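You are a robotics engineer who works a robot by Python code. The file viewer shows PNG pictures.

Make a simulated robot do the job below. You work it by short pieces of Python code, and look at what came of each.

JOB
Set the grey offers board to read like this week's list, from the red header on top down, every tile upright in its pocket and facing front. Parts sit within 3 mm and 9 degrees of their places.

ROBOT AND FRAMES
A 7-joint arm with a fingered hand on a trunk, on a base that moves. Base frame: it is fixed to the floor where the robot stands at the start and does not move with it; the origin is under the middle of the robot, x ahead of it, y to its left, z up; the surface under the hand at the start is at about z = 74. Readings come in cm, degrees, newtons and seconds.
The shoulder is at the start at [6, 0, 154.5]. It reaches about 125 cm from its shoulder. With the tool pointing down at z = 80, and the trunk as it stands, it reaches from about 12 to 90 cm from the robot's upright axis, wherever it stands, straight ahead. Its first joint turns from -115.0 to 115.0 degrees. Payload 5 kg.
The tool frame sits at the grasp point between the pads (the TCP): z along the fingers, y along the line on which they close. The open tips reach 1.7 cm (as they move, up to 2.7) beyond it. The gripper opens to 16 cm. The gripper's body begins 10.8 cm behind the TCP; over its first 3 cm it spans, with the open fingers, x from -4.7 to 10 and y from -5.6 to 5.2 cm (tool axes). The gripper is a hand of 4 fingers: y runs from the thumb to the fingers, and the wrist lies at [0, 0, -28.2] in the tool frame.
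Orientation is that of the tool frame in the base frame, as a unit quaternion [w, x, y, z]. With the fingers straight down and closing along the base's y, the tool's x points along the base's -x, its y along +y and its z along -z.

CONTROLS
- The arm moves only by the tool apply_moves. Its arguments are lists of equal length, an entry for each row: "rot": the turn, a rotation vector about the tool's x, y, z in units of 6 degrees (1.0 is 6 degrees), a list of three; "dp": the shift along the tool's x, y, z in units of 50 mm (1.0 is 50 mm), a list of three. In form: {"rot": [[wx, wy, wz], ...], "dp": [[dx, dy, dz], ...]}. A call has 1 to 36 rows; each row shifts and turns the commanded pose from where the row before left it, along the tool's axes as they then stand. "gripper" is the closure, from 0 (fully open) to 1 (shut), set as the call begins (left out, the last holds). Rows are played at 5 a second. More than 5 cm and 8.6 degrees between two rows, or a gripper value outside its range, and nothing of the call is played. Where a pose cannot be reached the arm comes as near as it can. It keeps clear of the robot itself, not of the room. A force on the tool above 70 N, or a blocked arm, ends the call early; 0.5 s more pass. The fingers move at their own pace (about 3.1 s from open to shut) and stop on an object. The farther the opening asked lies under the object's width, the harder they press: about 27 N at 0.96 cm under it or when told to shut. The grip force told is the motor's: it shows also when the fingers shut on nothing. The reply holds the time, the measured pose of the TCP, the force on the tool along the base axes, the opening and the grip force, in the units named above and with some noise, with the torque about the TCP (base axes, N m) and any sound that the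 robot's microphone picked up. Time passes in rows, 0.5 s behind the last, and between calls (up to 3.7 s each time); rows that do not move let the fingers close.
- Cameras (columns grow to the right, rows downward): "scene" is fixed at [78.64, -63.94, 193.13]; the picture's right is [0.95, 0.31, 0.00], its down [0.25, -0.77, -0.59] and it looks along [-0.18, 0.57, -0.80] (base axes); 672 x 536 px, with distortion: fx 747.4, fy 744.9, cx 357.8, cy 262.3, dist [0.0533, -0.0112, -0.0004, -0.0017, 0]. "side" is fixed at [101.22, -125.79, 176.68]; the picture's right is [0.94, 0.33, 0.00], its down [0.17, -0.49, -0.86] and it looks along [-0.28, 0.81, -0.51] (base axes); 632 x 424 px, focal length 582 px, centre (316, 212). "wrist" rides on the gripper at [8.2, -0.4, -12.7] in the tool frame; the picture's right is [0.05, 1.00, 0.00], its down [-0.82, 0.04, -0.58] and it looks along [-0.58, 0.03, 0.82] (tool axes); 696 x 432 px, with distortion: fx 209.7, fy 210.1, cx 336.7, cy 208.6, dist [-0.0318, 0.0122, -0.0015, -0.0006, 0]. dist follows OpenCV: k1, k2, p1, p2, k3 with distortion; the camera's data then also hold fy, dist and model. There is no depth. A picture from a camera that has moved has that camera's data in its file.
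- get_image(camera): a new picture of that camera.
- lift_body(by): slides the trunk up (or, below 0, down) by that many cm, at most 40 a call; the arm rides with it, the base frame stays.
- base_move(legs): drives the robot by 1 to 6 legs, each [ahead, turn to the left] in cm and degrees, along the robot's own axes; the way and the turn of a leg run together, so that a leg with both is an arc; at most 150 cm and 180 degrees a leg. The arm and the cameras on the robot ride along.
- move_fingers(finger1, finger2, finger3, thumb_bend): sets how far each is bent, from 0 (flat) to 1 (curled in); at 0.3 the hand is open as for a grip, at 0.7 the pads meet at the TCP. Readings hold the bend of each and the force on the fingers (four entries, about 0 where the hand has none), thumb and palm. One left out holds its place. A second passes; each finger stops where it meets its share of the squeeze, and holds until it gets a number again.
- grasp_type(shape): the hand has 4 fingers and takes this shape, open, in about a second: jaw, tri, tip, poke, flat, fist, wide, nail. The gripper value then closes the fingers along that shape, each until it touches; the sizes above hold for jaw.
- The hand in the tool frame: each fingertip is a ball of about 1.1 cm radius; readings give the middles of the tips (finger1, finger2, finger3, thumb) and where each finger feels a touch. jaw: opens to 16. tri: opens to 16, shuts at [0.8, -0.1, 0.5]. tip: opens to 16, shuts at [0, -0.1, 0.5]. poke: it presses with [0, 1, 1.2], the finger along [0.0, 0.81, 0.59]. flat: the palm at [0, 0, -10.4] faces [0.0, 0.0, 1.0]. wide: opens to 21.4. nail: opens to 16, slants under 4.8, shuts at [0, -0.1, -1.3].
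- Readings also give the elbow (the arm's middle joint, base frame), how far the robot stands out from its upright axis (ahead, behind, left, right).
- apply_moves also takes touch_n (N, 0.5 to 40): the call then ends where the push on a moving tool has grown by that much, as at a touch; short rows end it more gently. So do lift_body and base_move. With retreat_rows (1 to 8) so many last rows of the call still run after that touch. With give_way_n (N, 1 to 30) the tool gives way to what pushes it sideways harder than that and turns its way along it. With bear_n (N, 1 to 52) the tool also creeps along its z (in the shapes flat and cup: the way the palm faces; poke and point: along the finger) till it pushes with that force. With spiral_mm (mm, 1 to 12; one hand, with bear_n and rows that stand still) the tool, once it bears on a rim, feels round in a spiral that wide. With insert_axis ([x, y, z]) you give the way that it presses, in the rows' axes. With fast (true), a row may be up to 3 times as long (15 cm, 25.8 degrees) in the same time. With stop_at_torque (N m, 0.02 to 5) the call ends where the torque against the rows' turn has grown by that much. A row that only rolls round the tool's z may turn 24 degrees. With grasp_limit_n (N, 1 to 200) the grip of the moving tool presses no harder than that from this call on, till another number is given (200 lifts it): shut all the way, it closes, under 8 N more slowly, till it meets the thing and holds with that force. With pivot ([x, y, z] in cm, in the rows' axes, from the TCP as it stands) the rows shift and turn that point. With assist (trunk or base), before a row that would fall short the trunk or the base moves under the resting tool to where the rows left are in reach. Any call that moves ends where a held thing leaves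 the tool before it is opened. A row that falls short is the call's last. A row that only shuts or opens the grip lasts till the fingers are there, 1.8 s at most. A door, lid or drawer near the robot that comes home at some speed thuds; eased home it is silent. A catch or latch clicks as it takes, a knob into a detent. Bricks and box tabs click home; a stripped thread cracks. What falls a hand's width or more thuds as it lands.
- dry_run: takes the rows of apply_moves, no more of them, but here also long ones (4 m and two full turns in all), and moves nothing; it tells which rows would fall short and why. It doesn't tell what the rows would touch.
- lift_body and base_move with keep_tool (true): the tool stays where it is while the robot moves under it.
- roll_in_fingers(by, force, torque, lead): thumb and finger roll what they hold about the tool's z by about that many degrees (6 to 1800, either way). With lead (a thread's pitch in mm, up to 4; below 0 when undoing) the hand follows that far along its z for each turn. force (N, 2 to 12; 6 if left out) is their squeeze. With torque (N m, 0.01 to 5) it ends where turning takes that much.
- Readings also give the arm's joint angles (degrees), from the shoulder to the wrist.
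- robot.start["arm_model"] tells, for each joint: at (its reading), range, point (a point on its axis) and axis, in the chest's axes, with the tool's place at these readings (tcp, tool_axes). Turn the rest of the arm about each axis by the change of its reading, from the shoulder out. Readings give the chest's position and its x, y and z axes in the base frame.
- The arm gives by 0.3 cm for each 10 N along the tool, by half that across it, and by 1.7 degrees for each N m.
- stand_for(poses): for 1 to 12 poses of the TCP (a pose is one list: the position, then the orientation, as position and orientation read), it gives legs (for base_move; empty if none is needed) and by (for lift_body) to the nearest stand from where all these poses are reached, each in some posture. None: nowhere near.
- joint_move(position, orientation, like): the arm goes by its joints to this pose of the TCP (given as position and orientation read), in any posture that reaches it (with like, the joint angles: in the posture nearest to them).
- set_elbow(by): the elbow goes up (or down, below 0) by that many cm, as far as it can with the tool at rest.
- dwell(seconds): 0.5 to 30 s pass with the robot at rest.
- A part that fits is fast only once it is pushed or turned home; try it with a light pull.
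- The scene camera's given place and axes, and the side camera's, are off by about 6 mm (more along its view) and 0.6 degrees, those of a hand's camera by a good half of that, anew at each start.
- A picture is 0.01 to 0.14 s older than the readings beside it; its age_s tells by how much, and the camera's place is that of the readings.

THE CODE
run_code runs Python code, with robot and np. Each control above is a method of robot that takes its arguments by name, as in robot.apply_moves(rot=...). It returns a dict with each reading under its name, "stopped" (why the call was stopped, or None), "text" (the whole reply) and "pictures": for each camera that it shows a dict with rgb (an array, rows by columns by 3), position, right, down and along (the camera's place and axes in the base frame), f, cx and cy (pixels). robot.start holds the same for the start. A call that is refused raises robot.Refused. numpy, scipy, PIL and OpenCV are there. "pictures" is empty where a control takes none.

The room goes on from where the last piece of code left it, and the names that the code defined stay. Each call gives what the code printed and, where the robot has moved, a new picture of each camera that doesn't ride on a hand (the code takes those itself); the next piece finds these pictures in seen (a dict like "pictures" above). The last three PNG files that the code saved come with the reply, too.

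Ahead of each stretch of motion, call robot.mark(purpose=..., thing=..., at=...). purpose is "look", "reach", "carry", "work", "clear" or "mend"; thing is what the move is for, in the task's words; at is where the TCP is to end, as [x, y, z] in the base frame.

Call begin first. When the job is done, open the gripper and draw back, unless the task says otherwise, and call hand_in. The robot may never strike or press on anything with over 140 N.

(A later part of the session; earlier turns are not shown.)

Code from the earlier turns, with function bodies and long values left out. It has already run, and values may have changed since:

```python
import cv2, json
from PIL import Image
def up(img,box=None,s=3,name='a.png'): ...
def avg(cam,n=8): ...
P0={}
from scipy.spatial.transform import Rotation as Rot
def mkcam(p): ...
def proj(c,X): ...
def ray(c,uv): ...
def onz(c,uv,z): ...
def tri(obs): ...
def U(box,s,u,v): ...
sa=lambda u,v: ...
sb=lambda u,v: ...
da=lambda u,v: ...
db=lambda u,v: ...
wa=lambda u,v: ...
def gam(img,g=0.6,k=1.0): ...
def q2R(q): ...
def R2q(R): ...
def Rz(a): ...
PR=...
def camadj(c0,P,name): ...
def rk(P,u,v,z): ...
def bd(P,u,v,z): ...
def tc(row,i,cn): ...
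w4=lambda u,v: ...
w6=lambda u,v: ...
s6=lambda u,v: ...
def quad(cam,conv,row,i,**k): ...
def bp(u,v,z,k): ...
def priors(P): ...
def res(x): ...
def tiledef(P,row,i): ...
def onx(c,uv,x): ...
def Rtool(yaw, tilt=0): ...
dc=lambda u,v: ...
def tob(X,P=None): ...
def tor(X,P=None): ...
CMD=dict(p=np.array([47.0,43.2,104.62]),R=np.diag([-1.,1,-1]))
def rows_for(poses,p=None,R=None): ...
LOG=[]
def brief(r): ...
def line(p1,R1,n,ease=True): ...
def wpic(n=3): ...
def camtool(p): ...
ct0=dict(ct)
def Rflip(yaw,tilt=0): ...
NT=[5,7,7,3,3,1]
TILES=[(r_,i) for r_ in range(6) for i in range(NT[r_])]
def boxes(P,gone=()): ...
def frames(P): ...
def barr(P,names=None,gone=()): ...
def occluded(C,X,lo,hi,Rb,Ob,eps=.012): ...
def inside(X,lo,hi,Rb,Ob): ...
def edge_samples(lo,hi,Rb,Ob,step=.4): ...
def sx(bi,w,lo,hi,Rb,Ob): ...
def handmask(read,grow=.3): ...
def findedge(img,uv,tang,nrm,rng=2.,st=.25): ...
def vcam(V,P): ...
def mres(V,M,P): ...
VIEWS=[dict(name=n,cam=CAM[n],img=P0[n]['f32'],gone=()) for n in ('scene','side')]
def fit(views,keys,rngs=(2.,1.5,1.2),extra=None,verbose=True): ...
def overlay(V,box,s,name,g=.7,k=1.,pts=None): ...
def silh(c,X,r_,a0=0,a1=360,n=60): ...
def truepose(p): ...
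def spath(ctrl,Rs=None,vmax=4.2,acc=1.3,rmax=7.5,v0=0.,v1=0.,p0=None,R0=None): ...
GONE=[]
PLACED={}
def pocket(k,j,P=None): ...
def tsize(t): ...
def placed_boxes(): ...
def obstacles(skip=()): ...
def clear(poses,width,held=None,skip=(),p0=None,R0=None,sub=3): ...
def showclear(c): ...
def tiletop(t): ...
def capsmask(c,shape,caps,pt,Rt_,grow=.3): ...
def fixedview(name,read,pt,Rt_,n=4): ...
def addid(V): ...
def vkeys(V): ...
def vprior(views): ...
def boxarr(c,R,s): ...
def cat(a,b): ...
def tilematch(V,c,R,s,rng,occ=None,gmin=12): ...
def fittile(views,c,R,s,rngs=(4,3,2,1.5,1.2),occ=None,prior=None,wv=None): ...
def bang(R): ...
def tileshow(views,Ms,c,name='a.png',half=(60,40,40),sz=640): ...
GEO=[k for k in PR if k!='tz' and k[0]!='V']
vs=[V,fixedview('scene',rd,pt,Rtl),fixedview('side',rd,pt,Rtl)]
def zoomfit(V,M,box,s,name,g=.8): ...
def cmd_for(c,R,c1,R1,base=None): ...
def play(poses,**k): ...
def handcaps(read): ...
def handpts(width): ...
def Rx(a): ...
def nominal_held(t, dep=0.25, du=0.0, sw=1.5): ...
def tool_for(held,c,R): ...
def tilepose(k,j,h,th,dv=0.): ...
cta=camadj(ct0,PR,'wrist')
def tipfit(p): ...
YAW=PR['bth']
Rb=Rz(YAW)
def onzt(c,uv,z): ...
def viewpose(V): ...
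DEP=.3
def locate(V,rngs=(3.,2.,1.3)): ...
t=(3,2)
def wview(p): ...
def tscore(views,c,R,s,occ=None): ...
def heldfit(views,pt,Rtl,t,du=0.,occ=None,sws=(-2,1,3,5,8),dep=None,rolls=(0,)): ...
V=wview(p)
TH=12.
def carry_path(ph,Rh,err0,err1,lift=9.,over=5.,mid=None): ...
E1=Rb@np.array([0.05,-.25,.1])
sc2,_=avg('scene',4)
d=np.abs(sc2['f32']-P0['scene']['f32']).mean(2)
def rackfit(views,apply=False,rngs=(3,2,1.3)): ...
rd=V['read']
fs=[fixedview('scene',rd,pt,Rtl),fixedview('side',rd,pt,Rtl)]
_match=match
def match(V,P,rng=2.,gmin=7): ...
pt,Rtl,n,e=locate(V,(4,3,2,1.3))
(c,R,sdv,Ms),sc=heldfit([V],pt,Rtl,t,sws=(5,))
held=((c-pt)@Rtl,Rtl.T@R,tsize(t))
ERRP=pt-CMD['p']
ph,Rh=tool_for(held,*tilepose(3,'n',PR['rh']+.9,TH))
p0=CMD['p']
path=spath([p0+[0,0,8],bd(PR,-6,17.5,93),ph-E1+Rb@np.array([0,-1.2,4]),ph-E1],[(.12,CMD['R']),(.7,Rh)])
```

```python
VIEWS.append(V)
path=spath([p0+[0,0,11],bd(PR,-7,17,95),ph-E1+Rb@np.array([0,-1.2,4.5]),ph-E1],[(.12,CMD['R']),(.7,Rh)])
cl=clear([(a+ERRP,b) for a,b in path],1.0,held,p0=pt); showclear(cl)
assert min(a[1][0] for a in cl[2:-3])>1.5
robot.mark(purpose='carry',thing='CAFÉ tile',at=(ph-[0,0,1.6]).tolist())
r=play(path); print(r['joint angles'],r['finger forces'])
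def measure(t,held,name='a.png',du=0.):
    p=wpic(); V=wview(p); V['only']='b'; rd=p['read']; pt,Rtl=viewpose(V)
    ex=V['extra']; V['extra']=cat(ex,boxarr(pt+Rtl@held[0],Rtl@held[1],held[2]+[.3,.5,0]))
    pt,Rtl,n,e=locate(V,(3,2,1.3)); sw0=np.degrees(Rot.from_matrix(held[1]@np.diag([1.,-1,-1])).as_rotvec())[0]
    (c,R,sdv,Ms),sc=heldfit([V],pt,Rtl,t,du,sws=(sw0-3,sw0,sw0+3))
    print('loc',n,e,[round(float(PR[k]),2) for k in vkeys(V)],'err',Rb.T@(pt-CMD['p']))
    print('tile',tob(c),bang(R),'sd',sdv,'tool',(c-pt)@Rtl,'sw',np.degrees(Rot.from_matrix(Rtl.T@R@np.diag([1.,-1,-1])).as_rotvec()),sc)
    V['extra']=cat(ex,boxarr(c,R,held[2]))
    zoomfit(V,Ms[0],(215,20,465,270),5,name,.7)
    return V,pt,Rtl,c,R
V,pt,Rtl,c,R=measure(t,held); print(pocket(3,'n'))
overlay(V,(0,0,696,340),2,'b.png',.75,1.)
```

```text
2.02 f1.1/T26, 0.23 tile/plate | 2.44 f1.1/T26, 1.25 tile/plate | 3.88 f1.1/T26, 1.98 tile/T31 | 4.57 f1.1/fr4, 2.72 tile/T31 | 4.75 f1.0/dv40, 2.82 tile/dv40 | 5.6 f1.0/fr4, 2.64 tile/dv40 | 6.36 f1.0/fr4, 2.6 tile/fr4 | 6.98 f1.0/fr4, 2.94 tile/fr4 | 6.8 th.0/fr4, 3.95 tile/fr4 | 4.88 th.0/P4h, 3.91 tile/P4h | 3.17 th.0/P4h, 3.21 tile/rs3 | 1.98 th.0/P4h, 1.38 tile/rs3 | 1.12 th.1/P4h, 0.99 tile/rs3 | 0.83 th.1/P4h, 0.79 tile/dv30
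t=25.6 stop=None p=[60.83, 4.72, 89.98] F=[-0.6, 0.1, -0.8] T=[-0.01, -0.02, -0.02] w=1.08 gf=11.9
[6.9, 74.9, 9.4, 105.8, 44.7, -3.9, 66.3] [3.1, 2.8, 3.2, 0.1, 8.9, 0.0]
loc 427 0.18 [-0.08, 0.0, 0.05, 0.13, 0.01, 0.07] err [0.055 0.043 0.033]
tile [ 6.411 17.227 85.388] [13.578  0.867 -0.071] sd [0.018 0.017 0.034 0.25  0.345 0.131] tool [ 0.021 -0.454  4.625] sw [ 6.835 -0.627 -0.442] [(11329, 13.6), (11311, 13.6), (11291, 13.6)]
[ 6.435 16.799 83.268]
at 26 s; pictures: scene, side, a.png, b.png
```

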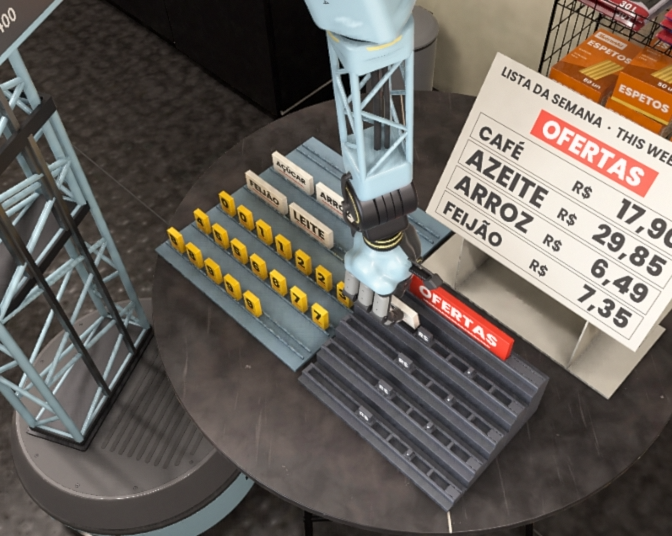

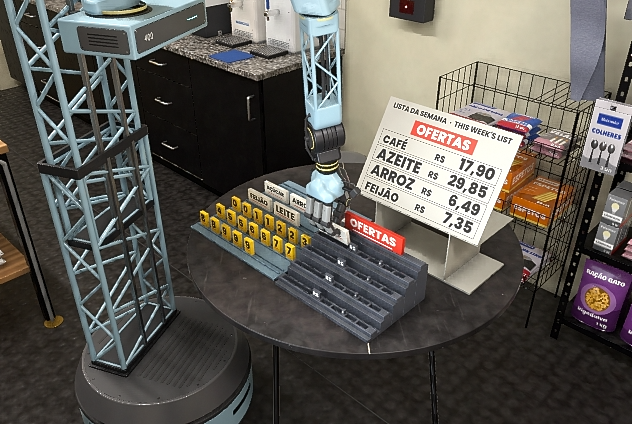

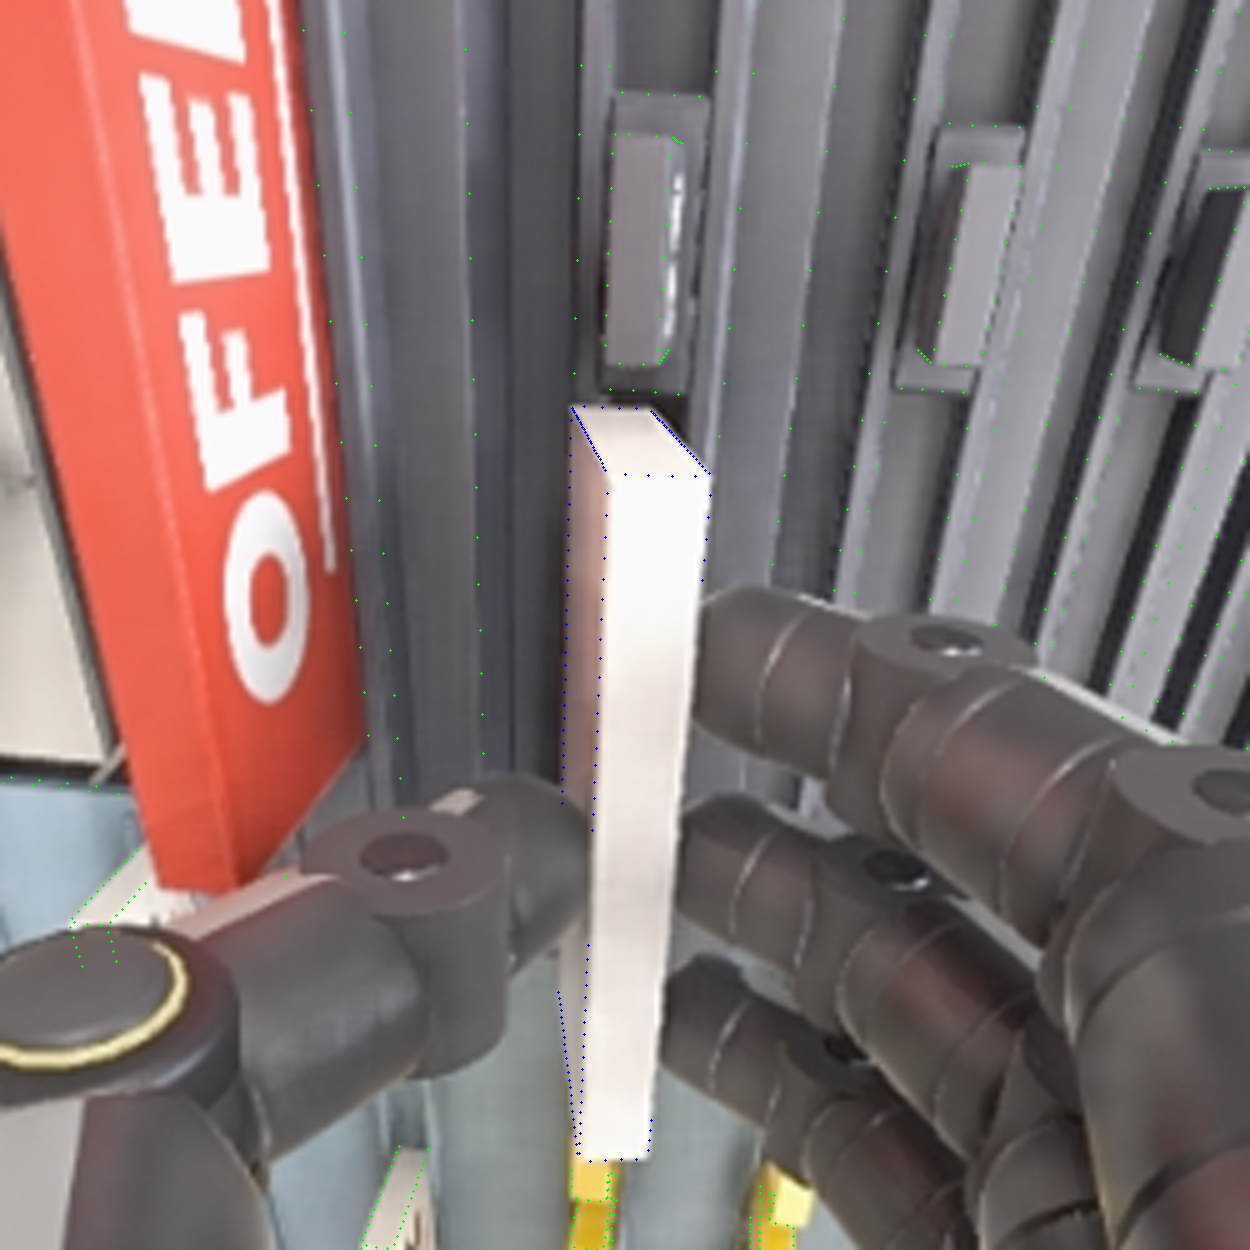

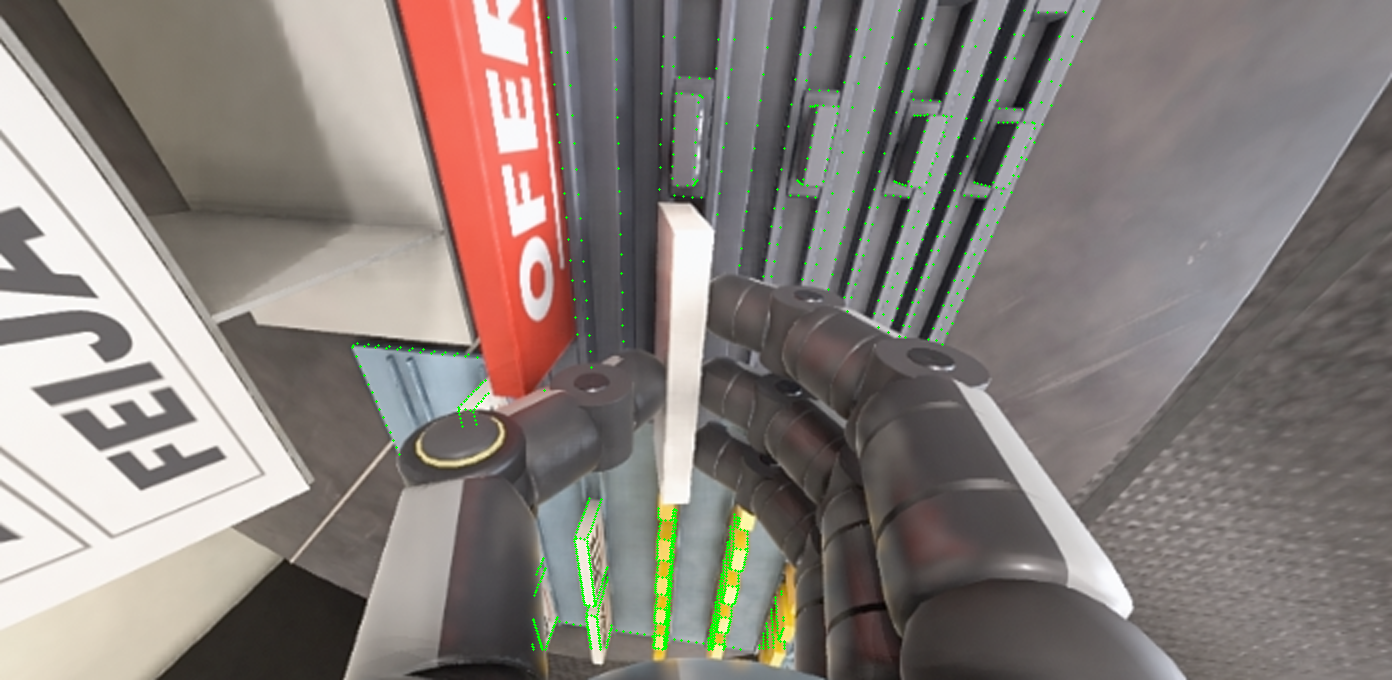

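```python
VIEWS.append(V)
def refit(rngs=(1.8,1.3)):
    global cta,YAW,Rb
    fit(VIEWS,[k for k in GEO if k[:2] not in('eu','ev')]+[k for v_ in VIEWS[2:] for k in vkeys(v_)],rngs,extra=vprior(VIEWS),verbose=False)
    cta=camadj(ct0,PR,'wrist'); YAW=PR['bth']; Rb=Rz(YAW)
    print('; '.join(f'{k}={PR[k]:.2f}' for k in GEO if k[:2] not in('eu','ev') and k[:2] not in('sc','si')))
refit()
pt,Rtl=viewpose(V); (c,R,sdv,Ms),sc=heldfit([V],pt,Rtl,t,sws=(6.8,)); print(tob(c),bang(R),pocket(3,'n'))
held=((c-pt)@Rtl,Rtl.T@R,tsize(t))
hs=[V,fixedview('scene',V['read'],pt,Rtl),fixedview('side',V['read'],pt,Rtl)]
occ=cat(barr(PR,gone=GONE)[1:],boxarr(c,R,tsize(t)))
ch,Rh_,sdh,Mh=fittile(hs,bd(PR,*pocket(4,'h')),Rb,tsize((5,0)),rngs=(3,2,1.3),occ=occ); print('header',tob(ch),pocket(4,'h'),bang(Rh_),sdh)
PIN=np.array([0,0,.45])
def swung(held,d):
    D=Rx(d); return (D@(held[0]-PIN)+PIN,D@held[1],held[2])
for th in (8,10,12):
    row=[]
    for d in (0,-3,-6,-9):
        p_,R_=tool_for(swung(held,d),*tilepose(3,'n',.55,th))
        row.append([clear([(p_,R_)],wd,p0=p_,R0=R_,sub=1)[0][0][0] for wd in (.8,2.)])
    print(th,row)
```

```text
rx=10.51; ry=11.36; rth=-25.12; rW=40.08; rD=44.03; rz=74.84; t=1.18; dw=3.02; dz=79.91; nw=11.04; nz=79.90; hw=20.03; hz=80.87; v0=3.49; du0=3.55; dup=5.51; nu0=7.06; nup=13.02; hu=20.07; bx=48.07; by=-7.36; bth=-25.09; bW=33.55; sd=4.81; sh=2.60; bz=75.46; rv0=1.19; rv1=3.50; rh=1.24; pv0=1.64; pv1=3.11; nL=0.82; nR=12.07; pw=3.23; p0=17.38; p1=21.14; p2=25.97; p3=29.78; hL=6.60; hR=26.88; wristtx=-0.16; wristty=0.29; wristtz=-0.15; wristwx=0.21; wristwy=0.19; wristwz=0.36; v1=10.00; v2=16.53; v3=24.05; v4=31.56; v5=39.58; sL=12.66; sR=15.20; sH=3.25; sv0=2.04; sv1=2.78; cL=23.21; cR=23.88; cH=2.45; cv0=1.96; cv1=2.77
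[ 6.412 17.237 85.384] [13.551  0.802 -0.077] [ 6.444 16.801 83.269]
header [16.818 21.677 85.976] [16.743 21.608 85.872] [0.459 0.248 0.227] [0.034 0.127 0.102 0.664 0.342 0.234]
8 [[-0.6, -0.86], [-0.3, -0.62], [-0.02, -0.33], [0.26, -0.07]]
10 [[-0.32, -0.62], [-0.02, -0.34], [0.27, -0.04], [0.56, 0.22]]
12 [[-0.03, -0.34], [0.28, -0.05], [0.57, 0.25], [0.86, 0.52]]
at 26 s; pictures: none, as the robot has not moved
```

```python
def tposes(c,R,pt,Rtl,t,k,j,seq,dv=0.,du=0.):
    held=((c-pt)@Rtl,Rtl.T@R,tsize(t)); Ep=pt-CMD['p']; ER=Rtl@CMD['R'].T; out=[]; tr=[]
    for h,th,d in seq:
        c1,R1=tilepose(k,j,h,th,dv); p_,R_=tool_for(swung(held,d),c1+Rb@np.array([du,0,0]),R1)
        out.append((p_-Ep,ER.T@R_)); tr.append((p_,R_))
    return out,tr
ps,tr=tposes(c,R,pt,Rtl,t,3,'n',[(1.85,14.5,0),(1.55,15,0)])
showclear(clear(tr,.8,p0=pt,R0=Rtl))
r=play(ps,touch_n=3)
V,pt,Rtl,c,R=measure(t,held)
```

```text
0.78 th.1/P4h | 0.96 th.1/P4h
t=26.5 stop=None p=[60.63, 4.2, 89.37] F=[-0.1, -0.1, -0.1] T=[0.01, 0.02, 0.0] w=1.08 gf=12.4
loc 441 0.15 [-0.06, 0.06, -0.04, 0.13, -0.11, -0.03] err [ 0.137 -0.029  0.113]
tile [ 6.468 16.796 84.898] [15.046 -0.201  0.143] sd [0.018 0.019 0.034 0.259 0.348 0.146] tool [-0.024 -0.48   4.633] sw [ 6.852 -0.677 -0.482] [(10667, 15.0), (10654, 15.0), (10641, 15.0)]
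at 27 s; pictures: scene, side, a.png
```

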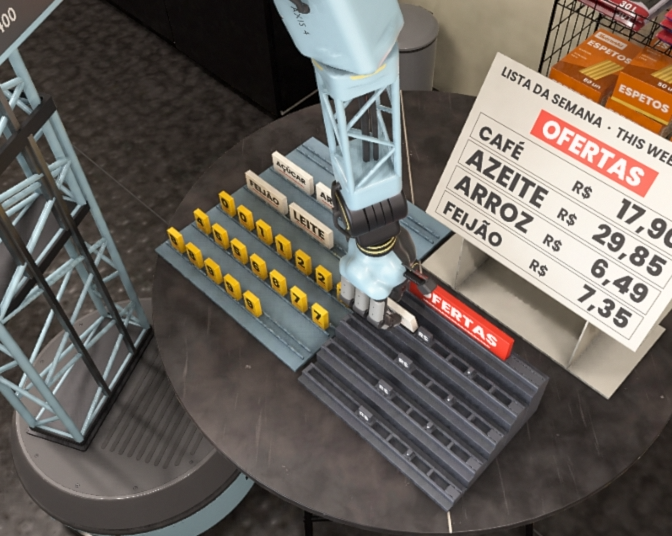

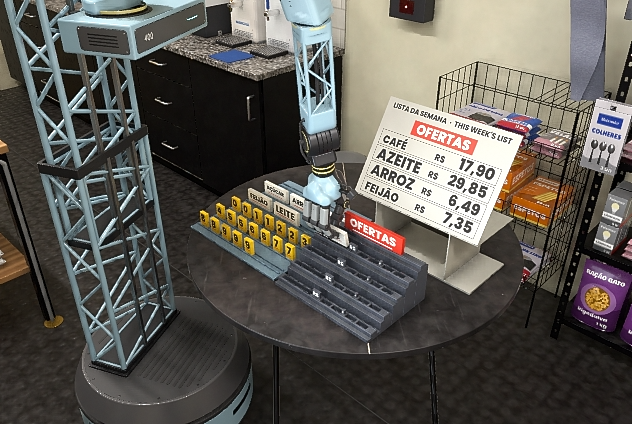

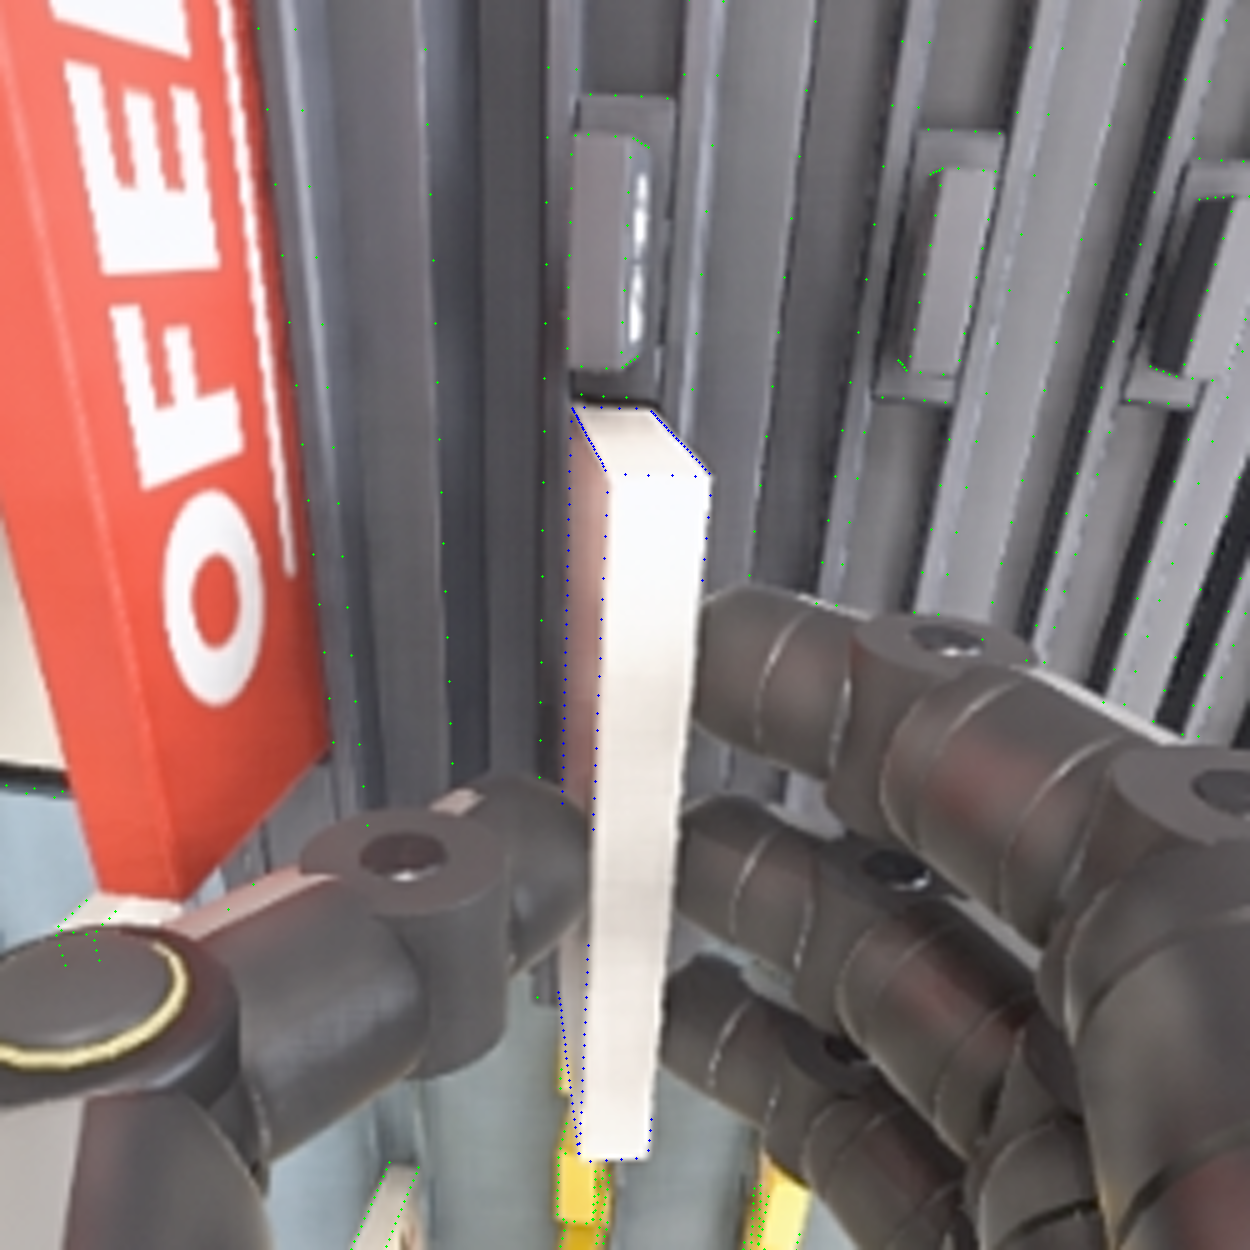

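```python
ps,tr=tposes(c,R,pt,Rtl,t,3,'n',[(1.3,15,0),(1.0,15,0),(.75,14.7,-.5),(.6,13,-3.5),(.48,11.5,-7)],dv=-.02)
showclear(clear(tr,.8,p0=pt,R0=Rtl))
r=play(ps,touch_n=4.5); print(r['finger forces'])
held=swung(((c-pt)@Rtl,Rtl.T@R,tsize(t)),-5)
def measure(t,held,name='a.png',du=0.,sws=(-3,0,3)):
    p=wpic(); V=wview(p); V['only']='b'; rd=p['read']; pt,Rtl=viewpose(V)
    ex=V['extra']; V['extra']=cat(ex,boxarr(pt+Rtl@held[0],Rtl@held[1],held[2]+[.3,.5,0]))
    pt,Rtl,n,e=locate(V,(3,2,1.3)); sw0=np.degrees(Rot.from_matrix(held[1]@np.diag([1.,-1,-1])).as_rotvec())[0]
    (c,R,sdv,Ms),sc=heldfit([V],pt,Rtl,t,du,occ=barr(PR,gone=TILES)[1:],sws=[sw0+a for a in sws])
    print('loc',n,e,'err',Rb.T@(pt-CMD['p']),'| tile',tob(c),bang(R),'sd',sdv[:3])
    print('   tool',(c-pt)@Rtl,'sw',np.degrees(Rot.from_matrix(Rtl.T@R@np.diag([1.,-1,-1])).as_rotvec()),sc)
    V['extra']=cat(ex,boxarr(c,R,held[2]))
    if name: zoomfit(V,Ms[0],(240,50,440,260),4,name,.7)
    return V,pt,Rtl,c,R
V,pt,Rtl,c,R=measure(t,held); print(pocket(3,'n'))
```

```text
0.87 th.1/P4h | 0.69 th.1/P4h | 0.56 th.1/P4h | 0.52 th.1/P4h | 0.54 th.1/P4h
t=28.0 stop=None p=[60.55, 4.33, 88.39] F=[-0.4, -1.4, 0.5] T=[-0.11, 0.06, 0.0] w=1.08 gf=11.9
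[3.9, 2.7, 3.4, 0.1, 8.6, 0.1]
loc 415 0.19 err [ 0.116 -0.202  0.218] | tile [ 6.419 16.972 83.917] [15.575  0.009 -0.005] sd [0.019 0.022 0.033]
   tool [-0.025 -0.265  4.656] sw [ 3.973 -0.666 -0.41 ] [(8722, 15.6), (8707, 15.6), (8689, 15.5)]
[ 6.444 16.801 83.269]
at 28 s; pictures: scene, side, a.png
```

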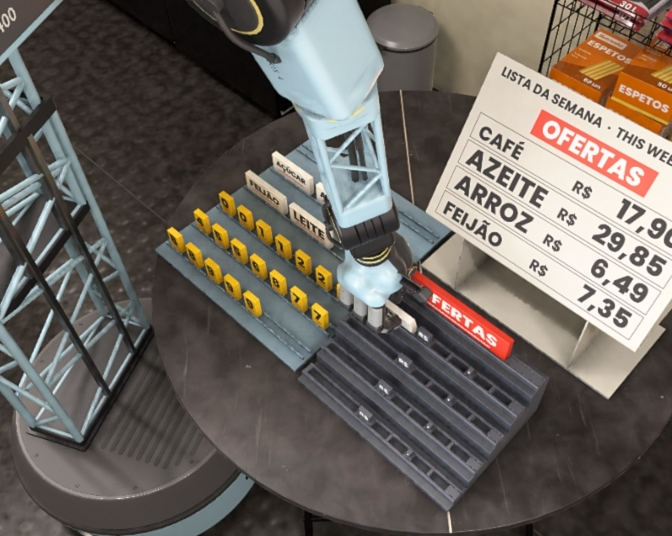

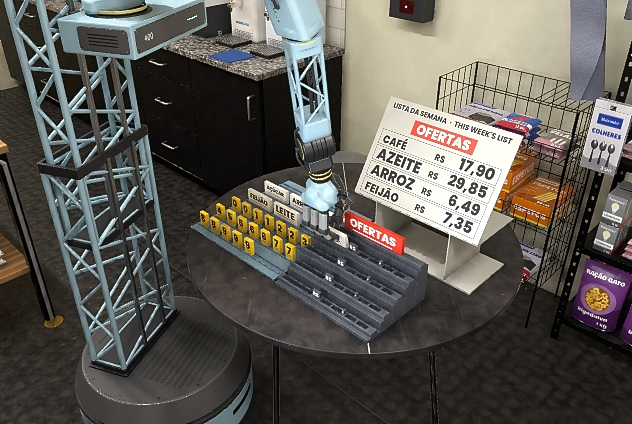

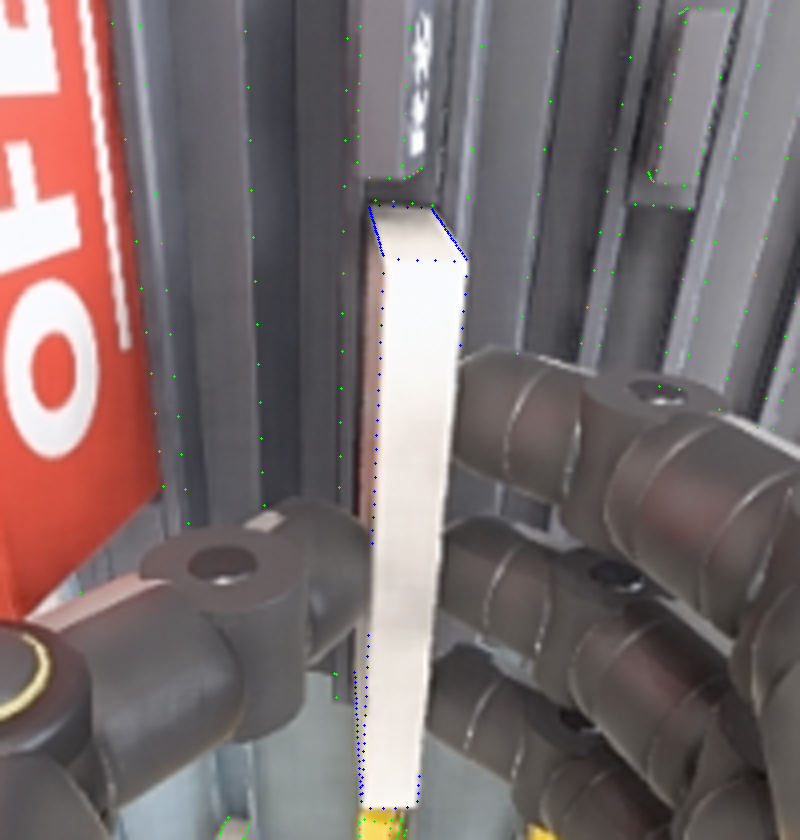

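```python
ps,tr=tposes(c,R,pt,Rtl,t,3,'n',[(.52,13,-3),(.38,10.3,-6)],dv=.05)
showclear(clear(tr,1.0,p0=pt,R0=Rtl))
r=play(ps,touch_n=5,grasp_limit_n=5); print(r['finger forces'])
held=swung(((c-pt)@Rtl,Rtl.T@R,tsize(t)),-5)
V,pt,Rtl,c,R=measure(t,held); print(pocket(3,'n'))
print(clear([(pt,Rtl)],1.,p0=pt,R0=Rtl),clear([(pt,Rtl)],2.,p0=pt,R0=Rtl))
```

```text
0.59 th.1/P4h | 0.41 th.1/P4h
t=28.9 stop=None p=[60.72, 4.54, 88.28] F=[0.0, 0.0, 1.1] T=[-0.04, -0.02, 0.0] w=1.02 gf=5.2
[1.7, 1.1, 1.3, 0.0, 3.5, 0.1]
loc 416 0.2 err [ 0.092 -0.192  0.222] | tile [ 6.396 16.934 83.641] [9.682 0.399 0.039] sd [0.026 0.031 0.039]
   tool [-0.041  0.192  4.67 ] sw [-2.746 -0.98  -0.517] [(8157, 9.7), (7769, 9.7), (7738, 9.7)]
[ 6.444 16.801 83.269]
[[(0.41, 'th.1/P4h'), (99, '')]] [[(0.14, 'th.1/P4h'), (99, '')]]
at 29 s; pictures: scene, side, a.png
```

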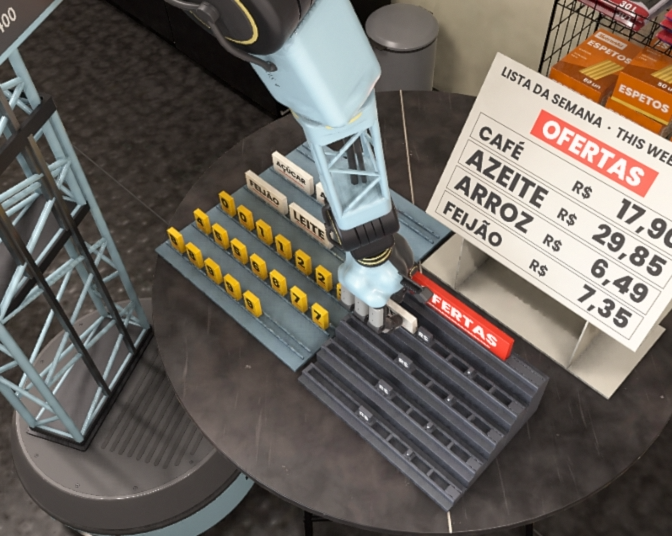

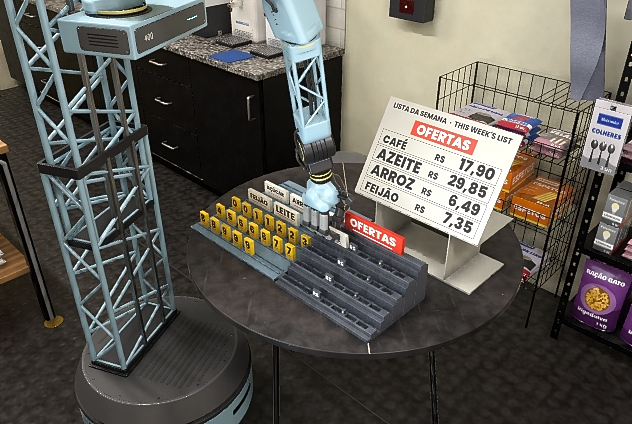

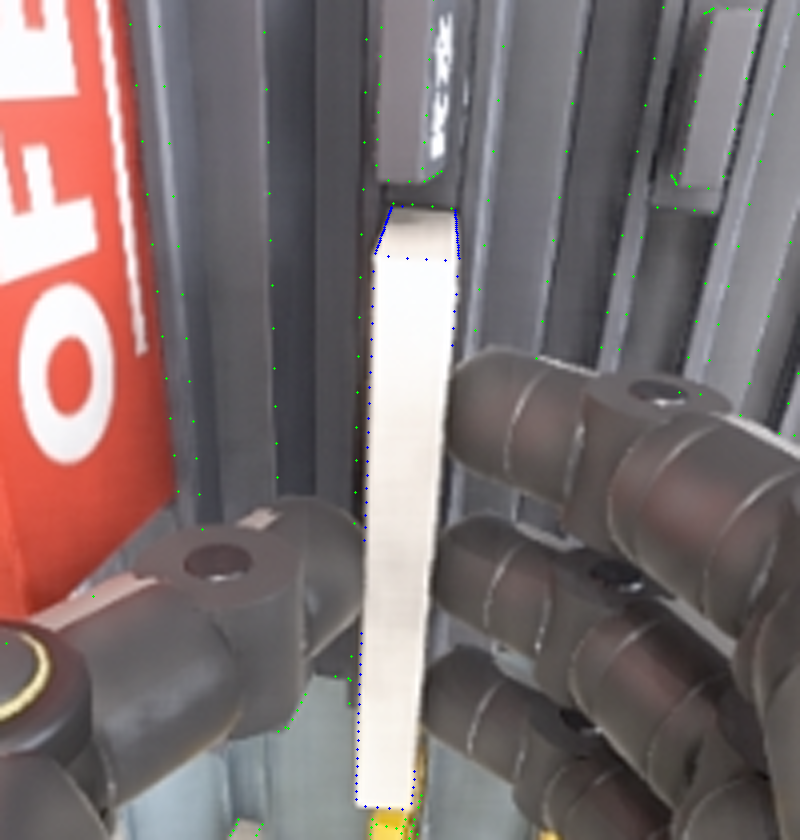

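```python
def face(V,c,R,s,px=40,back=False):
    xs=(np.arange(int(s[0]*px))+.5)/px-s[0]/2; zs=s[2]-(np.arange(int(s[2]*px))+.5)/px
    X,Z=np.meshgrid(xs,zs); L=np.stack([X,np.full_like(X,-s[1]/2),Z],-1)
    uv=proj(vcam(V,PR),L@R.T+c).astype(np.float32)
    return np.clip(cv2.remap(V['img'],uv[...,0],uv[...,1],cv2.INTER_LANCZOS4),0,255).astype(np.uint8)
rows=[]
for r_ in (2,1,0):
    for v_ in VIEWS[:2]:
        ims=[np.pad(face(v_,tiletop((r_,i))-[0,0,5.03],Rb,tsize((r_,i)),36),((3,3),(8,8),(0,0))) for i in range(NT[r_])]
        ims+=[ims[0]*0]*(7-len(ims)); rows.append(np.hstack(ims))
Image.fromarray(np.vstack(rows)).save('a.png')
```

```text
at 29 s; pictures: a.png
```

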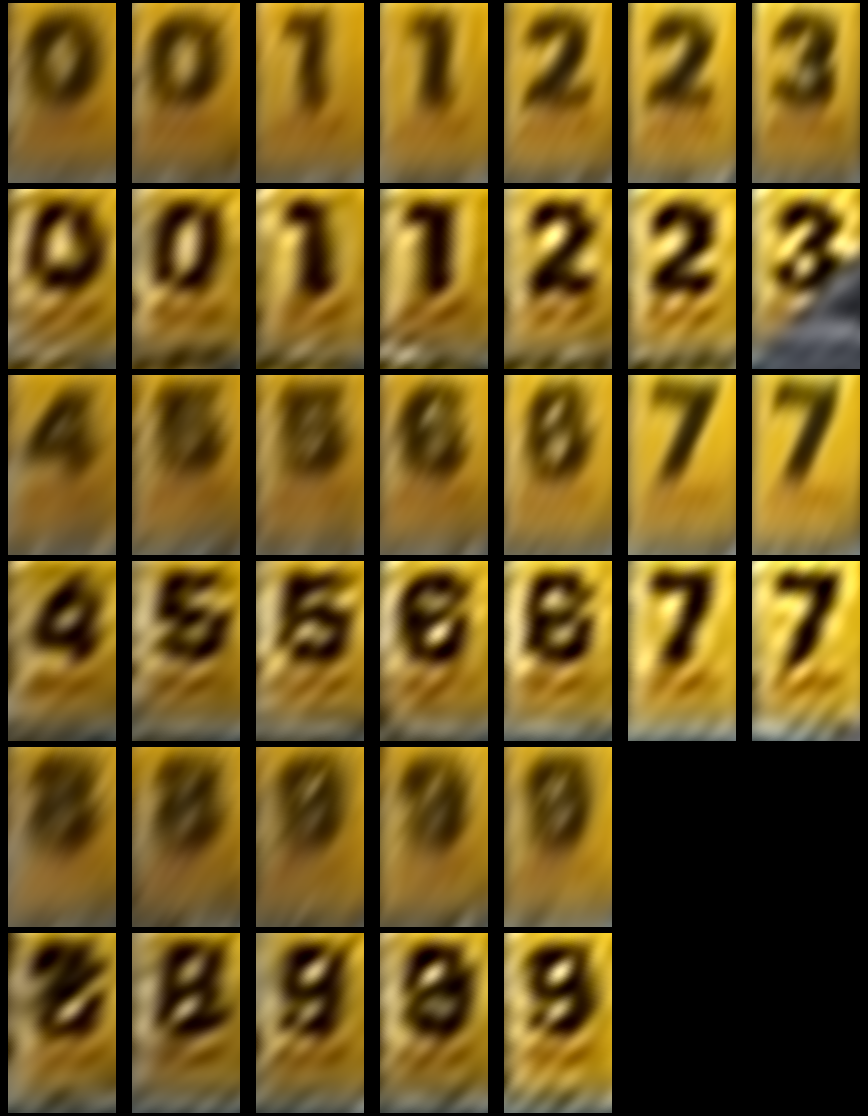

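```python
NAME={(3,2):'CAFÉ tile',(4,2):'AZEITE tile',(4,1):'ARROZ tile',(3,0):'FEIJÃO tile'}
for r_,s_ in ((2,'0011223'),(1,'4556677'),(0,'88999')):
    for i,ch in enumerate(s_): NAME[(r_,i)]=f'digit tile {ch}'
ERACK=np.array([-.1,-.05,.12]); EBOARD=np.array([.08,-.05,.1])
def release(t,k,j,fwd=.15):
    robot.mark(purpose='clear',thing=NAME[t],at=(CMD['p']+[0,0,3]).tolist())
    r=play([(CMD['p']+Rb@np.array([0,-fwd,.05]),CMD['R'])],gripper=1-2.0/16); PLACED[t]=(k,j); return r
def reach_path(t,du=0.,tilt=0.,dep=None):
    g=tiletop(t)-[0,0,DEP if dep is None else dep]+Rb@np.array([du,0,0]); gc=g-Rb@ERACK; p0=CMD['p']; b0=tob(p0); b1=tob(gc); best=None
    for up0,vm,zm,up1 in [(a,b,c_,d) for a in (4.5,6,8) for b in (0,-2.5,-5) for c_ in (0,2,4,6) for d in (7,9,12)]:
        zz=max(b0[2]+up0,b1[2]+up1)
        mid=bd(PR,max(-2.,b1[0]+3),b0[1]+(b1[1]-b0[1])*.5*(b1[1]<b0[1])+vm,b0[2]+2+zm)
        ctrl=[p0+Rb@np.array([0,-.3,up0]),mid,gc+[0,0,up1],gc]
        L=np.linalg.norm(np.diff(np.vstack([p0]+ctrl),axis=0),axis=1).sum()
        best=(best or [])+[(L,ctrl)]
    for L,ctrl in sorted(best,key=lambda a:a[0]):
        path=spath(ctrl,[(.1,CMD['R']),(.75,Rflip(YAW,tilt))],vmax=4.5)
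        X=np.array([a for a,b in path]); far=(np.linalg.norm(X-p0,axis=1)>5)&(np.linalg.norm(X-gc,axis=1)>5); far[1:]&=far[:-1].copy()
        cl=np.array([a[0][0] for a in clear(path,2.6,sub=2,skip=[t])])
        low=X[:,2]<gc[2]+2.2; low[:len(low)//2]=False
        if (not far.any() or cl[far].min()>1.5) and np.linalg.norm((X-gc)[low,:2],axis=1).max()<.45: return path,g,cl
    raise RuntimeError('no path')
PLACED[t]=(3,'n')
t2=(2,3); path,g,cl=reach_path(t2); print(cl,[tob(a).round(1) for a,b in path]); print(robot.dry_run(**rows_for(path))['text'])
```

```text
[-0.13  0.36  1.21  2.32  2.36  2.04  3.94  7.57  6.06  4.03  1.91  0.76  0.68  0.6 ] [array([ 6.3, 16.3, 88.6]), array([ 5.9, 16.2, 90.3]), array([ 4.8, 16.1, 91.7]), array([ 2.7, 16.1, 92.3]), array([-0.4, 16.3, 92. ]), array([-4.5, 16.5, 91.2]), array([-8.6, 16.7, 90.2]), array([-12.7,  17. ,  89. ]), array([-16.5,  17.3,  87.4]), array([-19.4,  17.4,  85.3]), array([-21. ,  17.6,  83. ]), array([-21.6,  17.6,  81.1]), array([-21.7,  17.6,  79.9]), array([-21.7,  17.6,  79.5])]
every row is in reach
fingertips at the last pose, as now bent (base frame): [[38.0, 15.2, 79.0], [35.2, 16.4, 79.0], [32.5, 17.7, 79.0], [36.6, 19.3, 79.2]]
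at 29 s; pictures: scene, side
```

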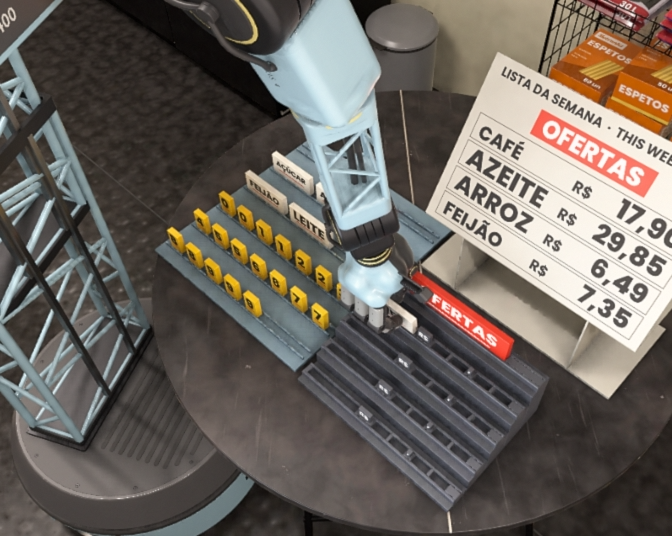

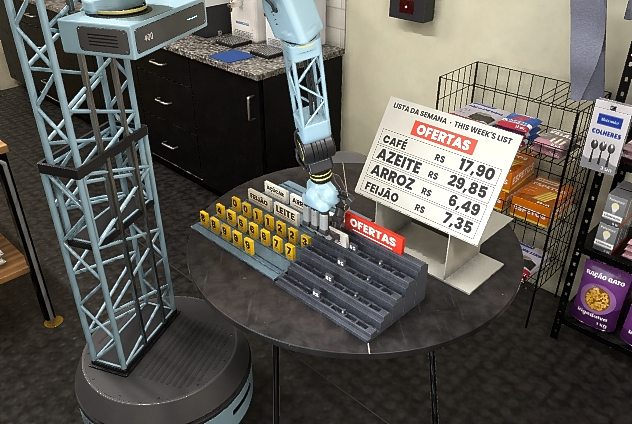

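```python
PLACED.pop(t)
r=release(t,3,'n'); print(r['finger forces'],r['fingertips'])
def check_placed(t,name='a.png',ths=(0,4,8)):
    k,j=PLACED.pop(t); p=wpic(); V=wview(p); V['only']='b'; ex=V['extra']; PLACED[t]=(k,j)
    c0=bd(PR,*pocket(k,j)); V['extra']=cat(ex,boxarr(c0,Rb@Rx(4),tsize(t)+[.3,.8,.3]))
    pt,Rtl,n,e=locate(V,(3,2,1.3)); occ=cat(barr(PR,gone=TILES)[1:],ex); out=[]
    for th in ths:
        c,R,sdv,Ms=fittile([V],c0+Rb@np.array([0,.05,.05]),Rb@Rx(th),tsize(t),rngs=(3,2,1.2),occ=occ); out.append((tscore([V],c,R,tsize(t),occ),c,R,Ms))
    s_,c,R,Ms=max(out,key=lambda a:a[0])
    print('placed',NAME[t],'off',tob(c)-pocket(k,j),'ang',bang(R),[(int(a[0]),round(float(bang(a[2])[0]),1)) for a in out])
    if name: zoomfit(V,Ms[0],(240,50,440,260),4,name,.7)
    return pt,Rtl
check_placed(t)
```

```text
t=29.6 stop=None p=[60.69, 4.55, 88.26] F=[0.5, 1.0, 0.0] T=[0.01, 0.04, 0.03] w=1.24 gf=0.0
[0.0, 0.0, 0.1, 0.1, 0.4, 0.0] [[2.97, 1.61, 0.56], [0.03, 1.64, 0.66], [-2.98, 1.56, 0.65], [-0.03, -1.84, 0.39]]
placed CAFÉ tile off [-0.065  0.156  0.074] ang [8.548 2.464 0.111] [(1708, -1.3), (6836, 3.0), (7769, 8.5)]
at 30 s; pictures: scene, side, a.png
```

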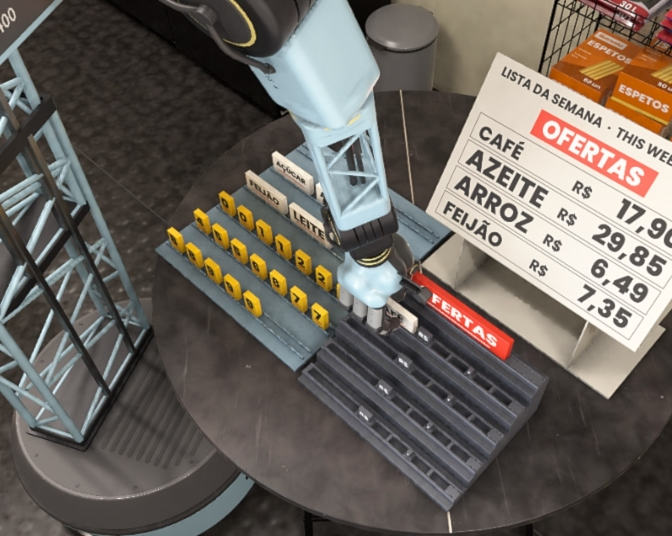

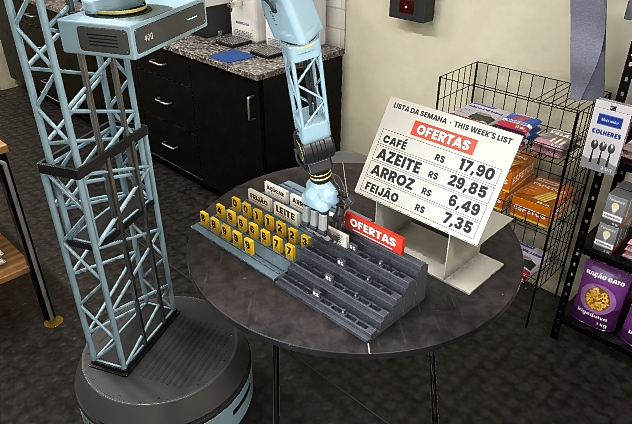

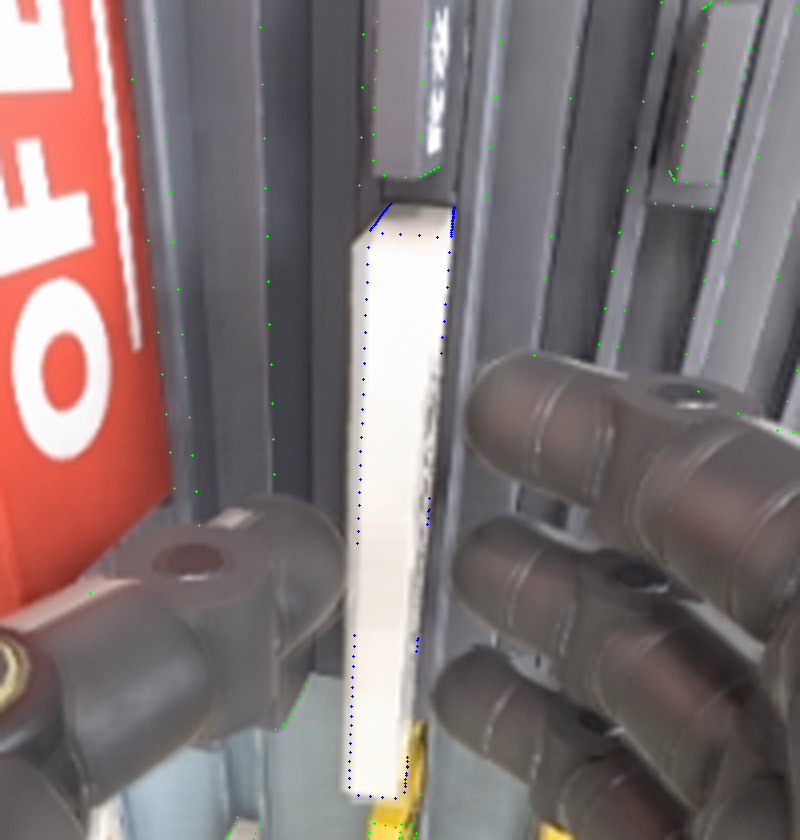

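```python
LOG[-1][0]['fingertips']=[[3,2.0,.58],[0,2.0,.58],[-3,2.0,.58],[0,-2.3,.36]]
pt,Rtl=check_placed(t,ths=(0,3,6))
print(clear([(pt,Rtl)],2.,p0=pt,R0=Rtl))
```

```text
placed CAFÉ tile off [ 0.126 -0.073  0.226] ang [ 4.214 -0.797 -0.207] [(6691, 4.7), (10534, 4.3), (10543, 4.2)]
[[(-0.3, 'th.0/P3n'), (99, '')]]
at 30 s; pictures: a.png
```

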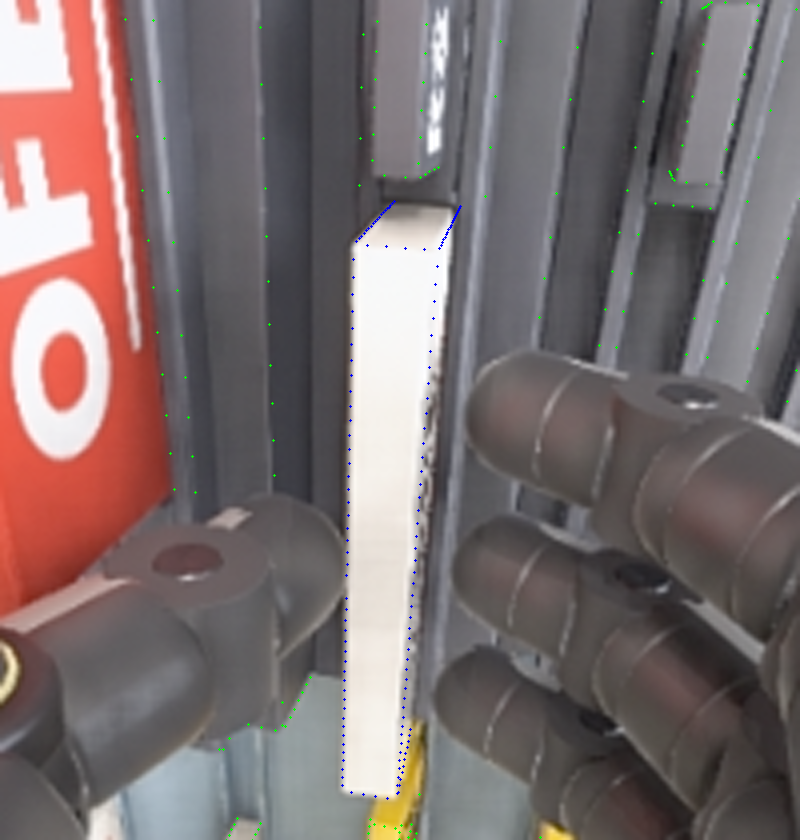

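```python
tprev=t; t=(2,3); path,g,cl=reach_path(t); print(cl)
robot.mark(purpose='reach',thing=NAME[t],at=g.tolist())
r=play(path,gripper=1-2.5/16); print(r['joint angles'])
def at_grasp(t,name='a.png'):
    p=wpic(); V=wview(p); V['only']='r'; pt,Rtl,n,e=locate(V,(4,3,2,1.3))
    print('grasp off',Rb.T@(pt-tiletop(t)),'err',Rb.T@(pt-CMD['p']),'rot',np.degrees(Rot.from_matrix(Rb.T@Rtl@CMD['R'].T@Rb).as_rotvec()),n,e)
    if name: overlay(V,(100,0,600,330),2,name,.75)
    return V,pt,Rtl
V,pt,Rtl=at_grasp(t)
def check_fixed(ts,pt,Rtl,name='b.png',show=True):
    rd=LOG[-1][0]; vs=[fixedview('scene',rd,pt,Rtl),fixedview('side',rd,pt,Rtl)]
    for t in ts:
        k,j=PLACED.pop(t); occ=cat(barr(PR,gone=GONE)[1:],placed_boxes()); PLACED[t]=(k,j); out=[]
        for th in (-5,0,5):
            c,R,sdv,Ms=fittile(vs,bd(PR,*pocket(k,j)),Rb@Rx(th),tsize(t),rngs=(2,1.5,1.2),occ=occ,prior=lambda c,R:np.r_[(tob(c)-pocket(k,j))[:2]/.1,bang(R)[2]/1.5])
            out.append((tscore(vs,c,R,tsize(t),occ),c,R,Ms))
        s_,c,R,Ms=max(out,key=lambda a:a[0]); print('  placed',NAME.get(t,'header'),'off',(tob(c)-pocket(k,j)).round(2),'ang',bang(R).round(1))
    if show:
        a=cv2.resize(gam(vs[0]['img'],.8)[245:520,300:560],None,fx=3,fy=3,interpolation=cv2.INTER_CUBIC)
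        b=cv2.resize(gam(vs[1]['img'],.8)[185:350,265:440],None,fx=5,fy=5,interpolation=cv2.INTER_CUBIC)
        Image.fromarray(np.hstack([a,b])).save(name)
check_fixed([(5,0),tprev],pt,Rtl)
```

```text
[0.02 0.51 1.34 2.45 2.48 2.15 4.01 7.6  6.08 4.04 1.92 0.76 0.68 0.6 ]
t=33.2 stop=None p=[35.78, 17.78, 79.68] F=[1.2, 0.1, -0.3] T=[-0.02, -0.01, -0.03] w=2.51 gf=0.0
[2.9, 95.6, 23.9, 116.4, 39.3, -39.4, 77.6]
grasp off [-0.096 -0.067 -0.222] err [-0.196 -0.117  0.198] rot [-0.075  0.146 -0.156] 813 0.2
  placed header off [ 0.04 -0.   -0.01] ang [-1.8  0.   0.2]
  placed CAFÉ tile off [-0.02  0.03  0.08] ang [-0.9  0.8  0.2]
at 33 s; pictures: scene, side, a.png, b.png
```

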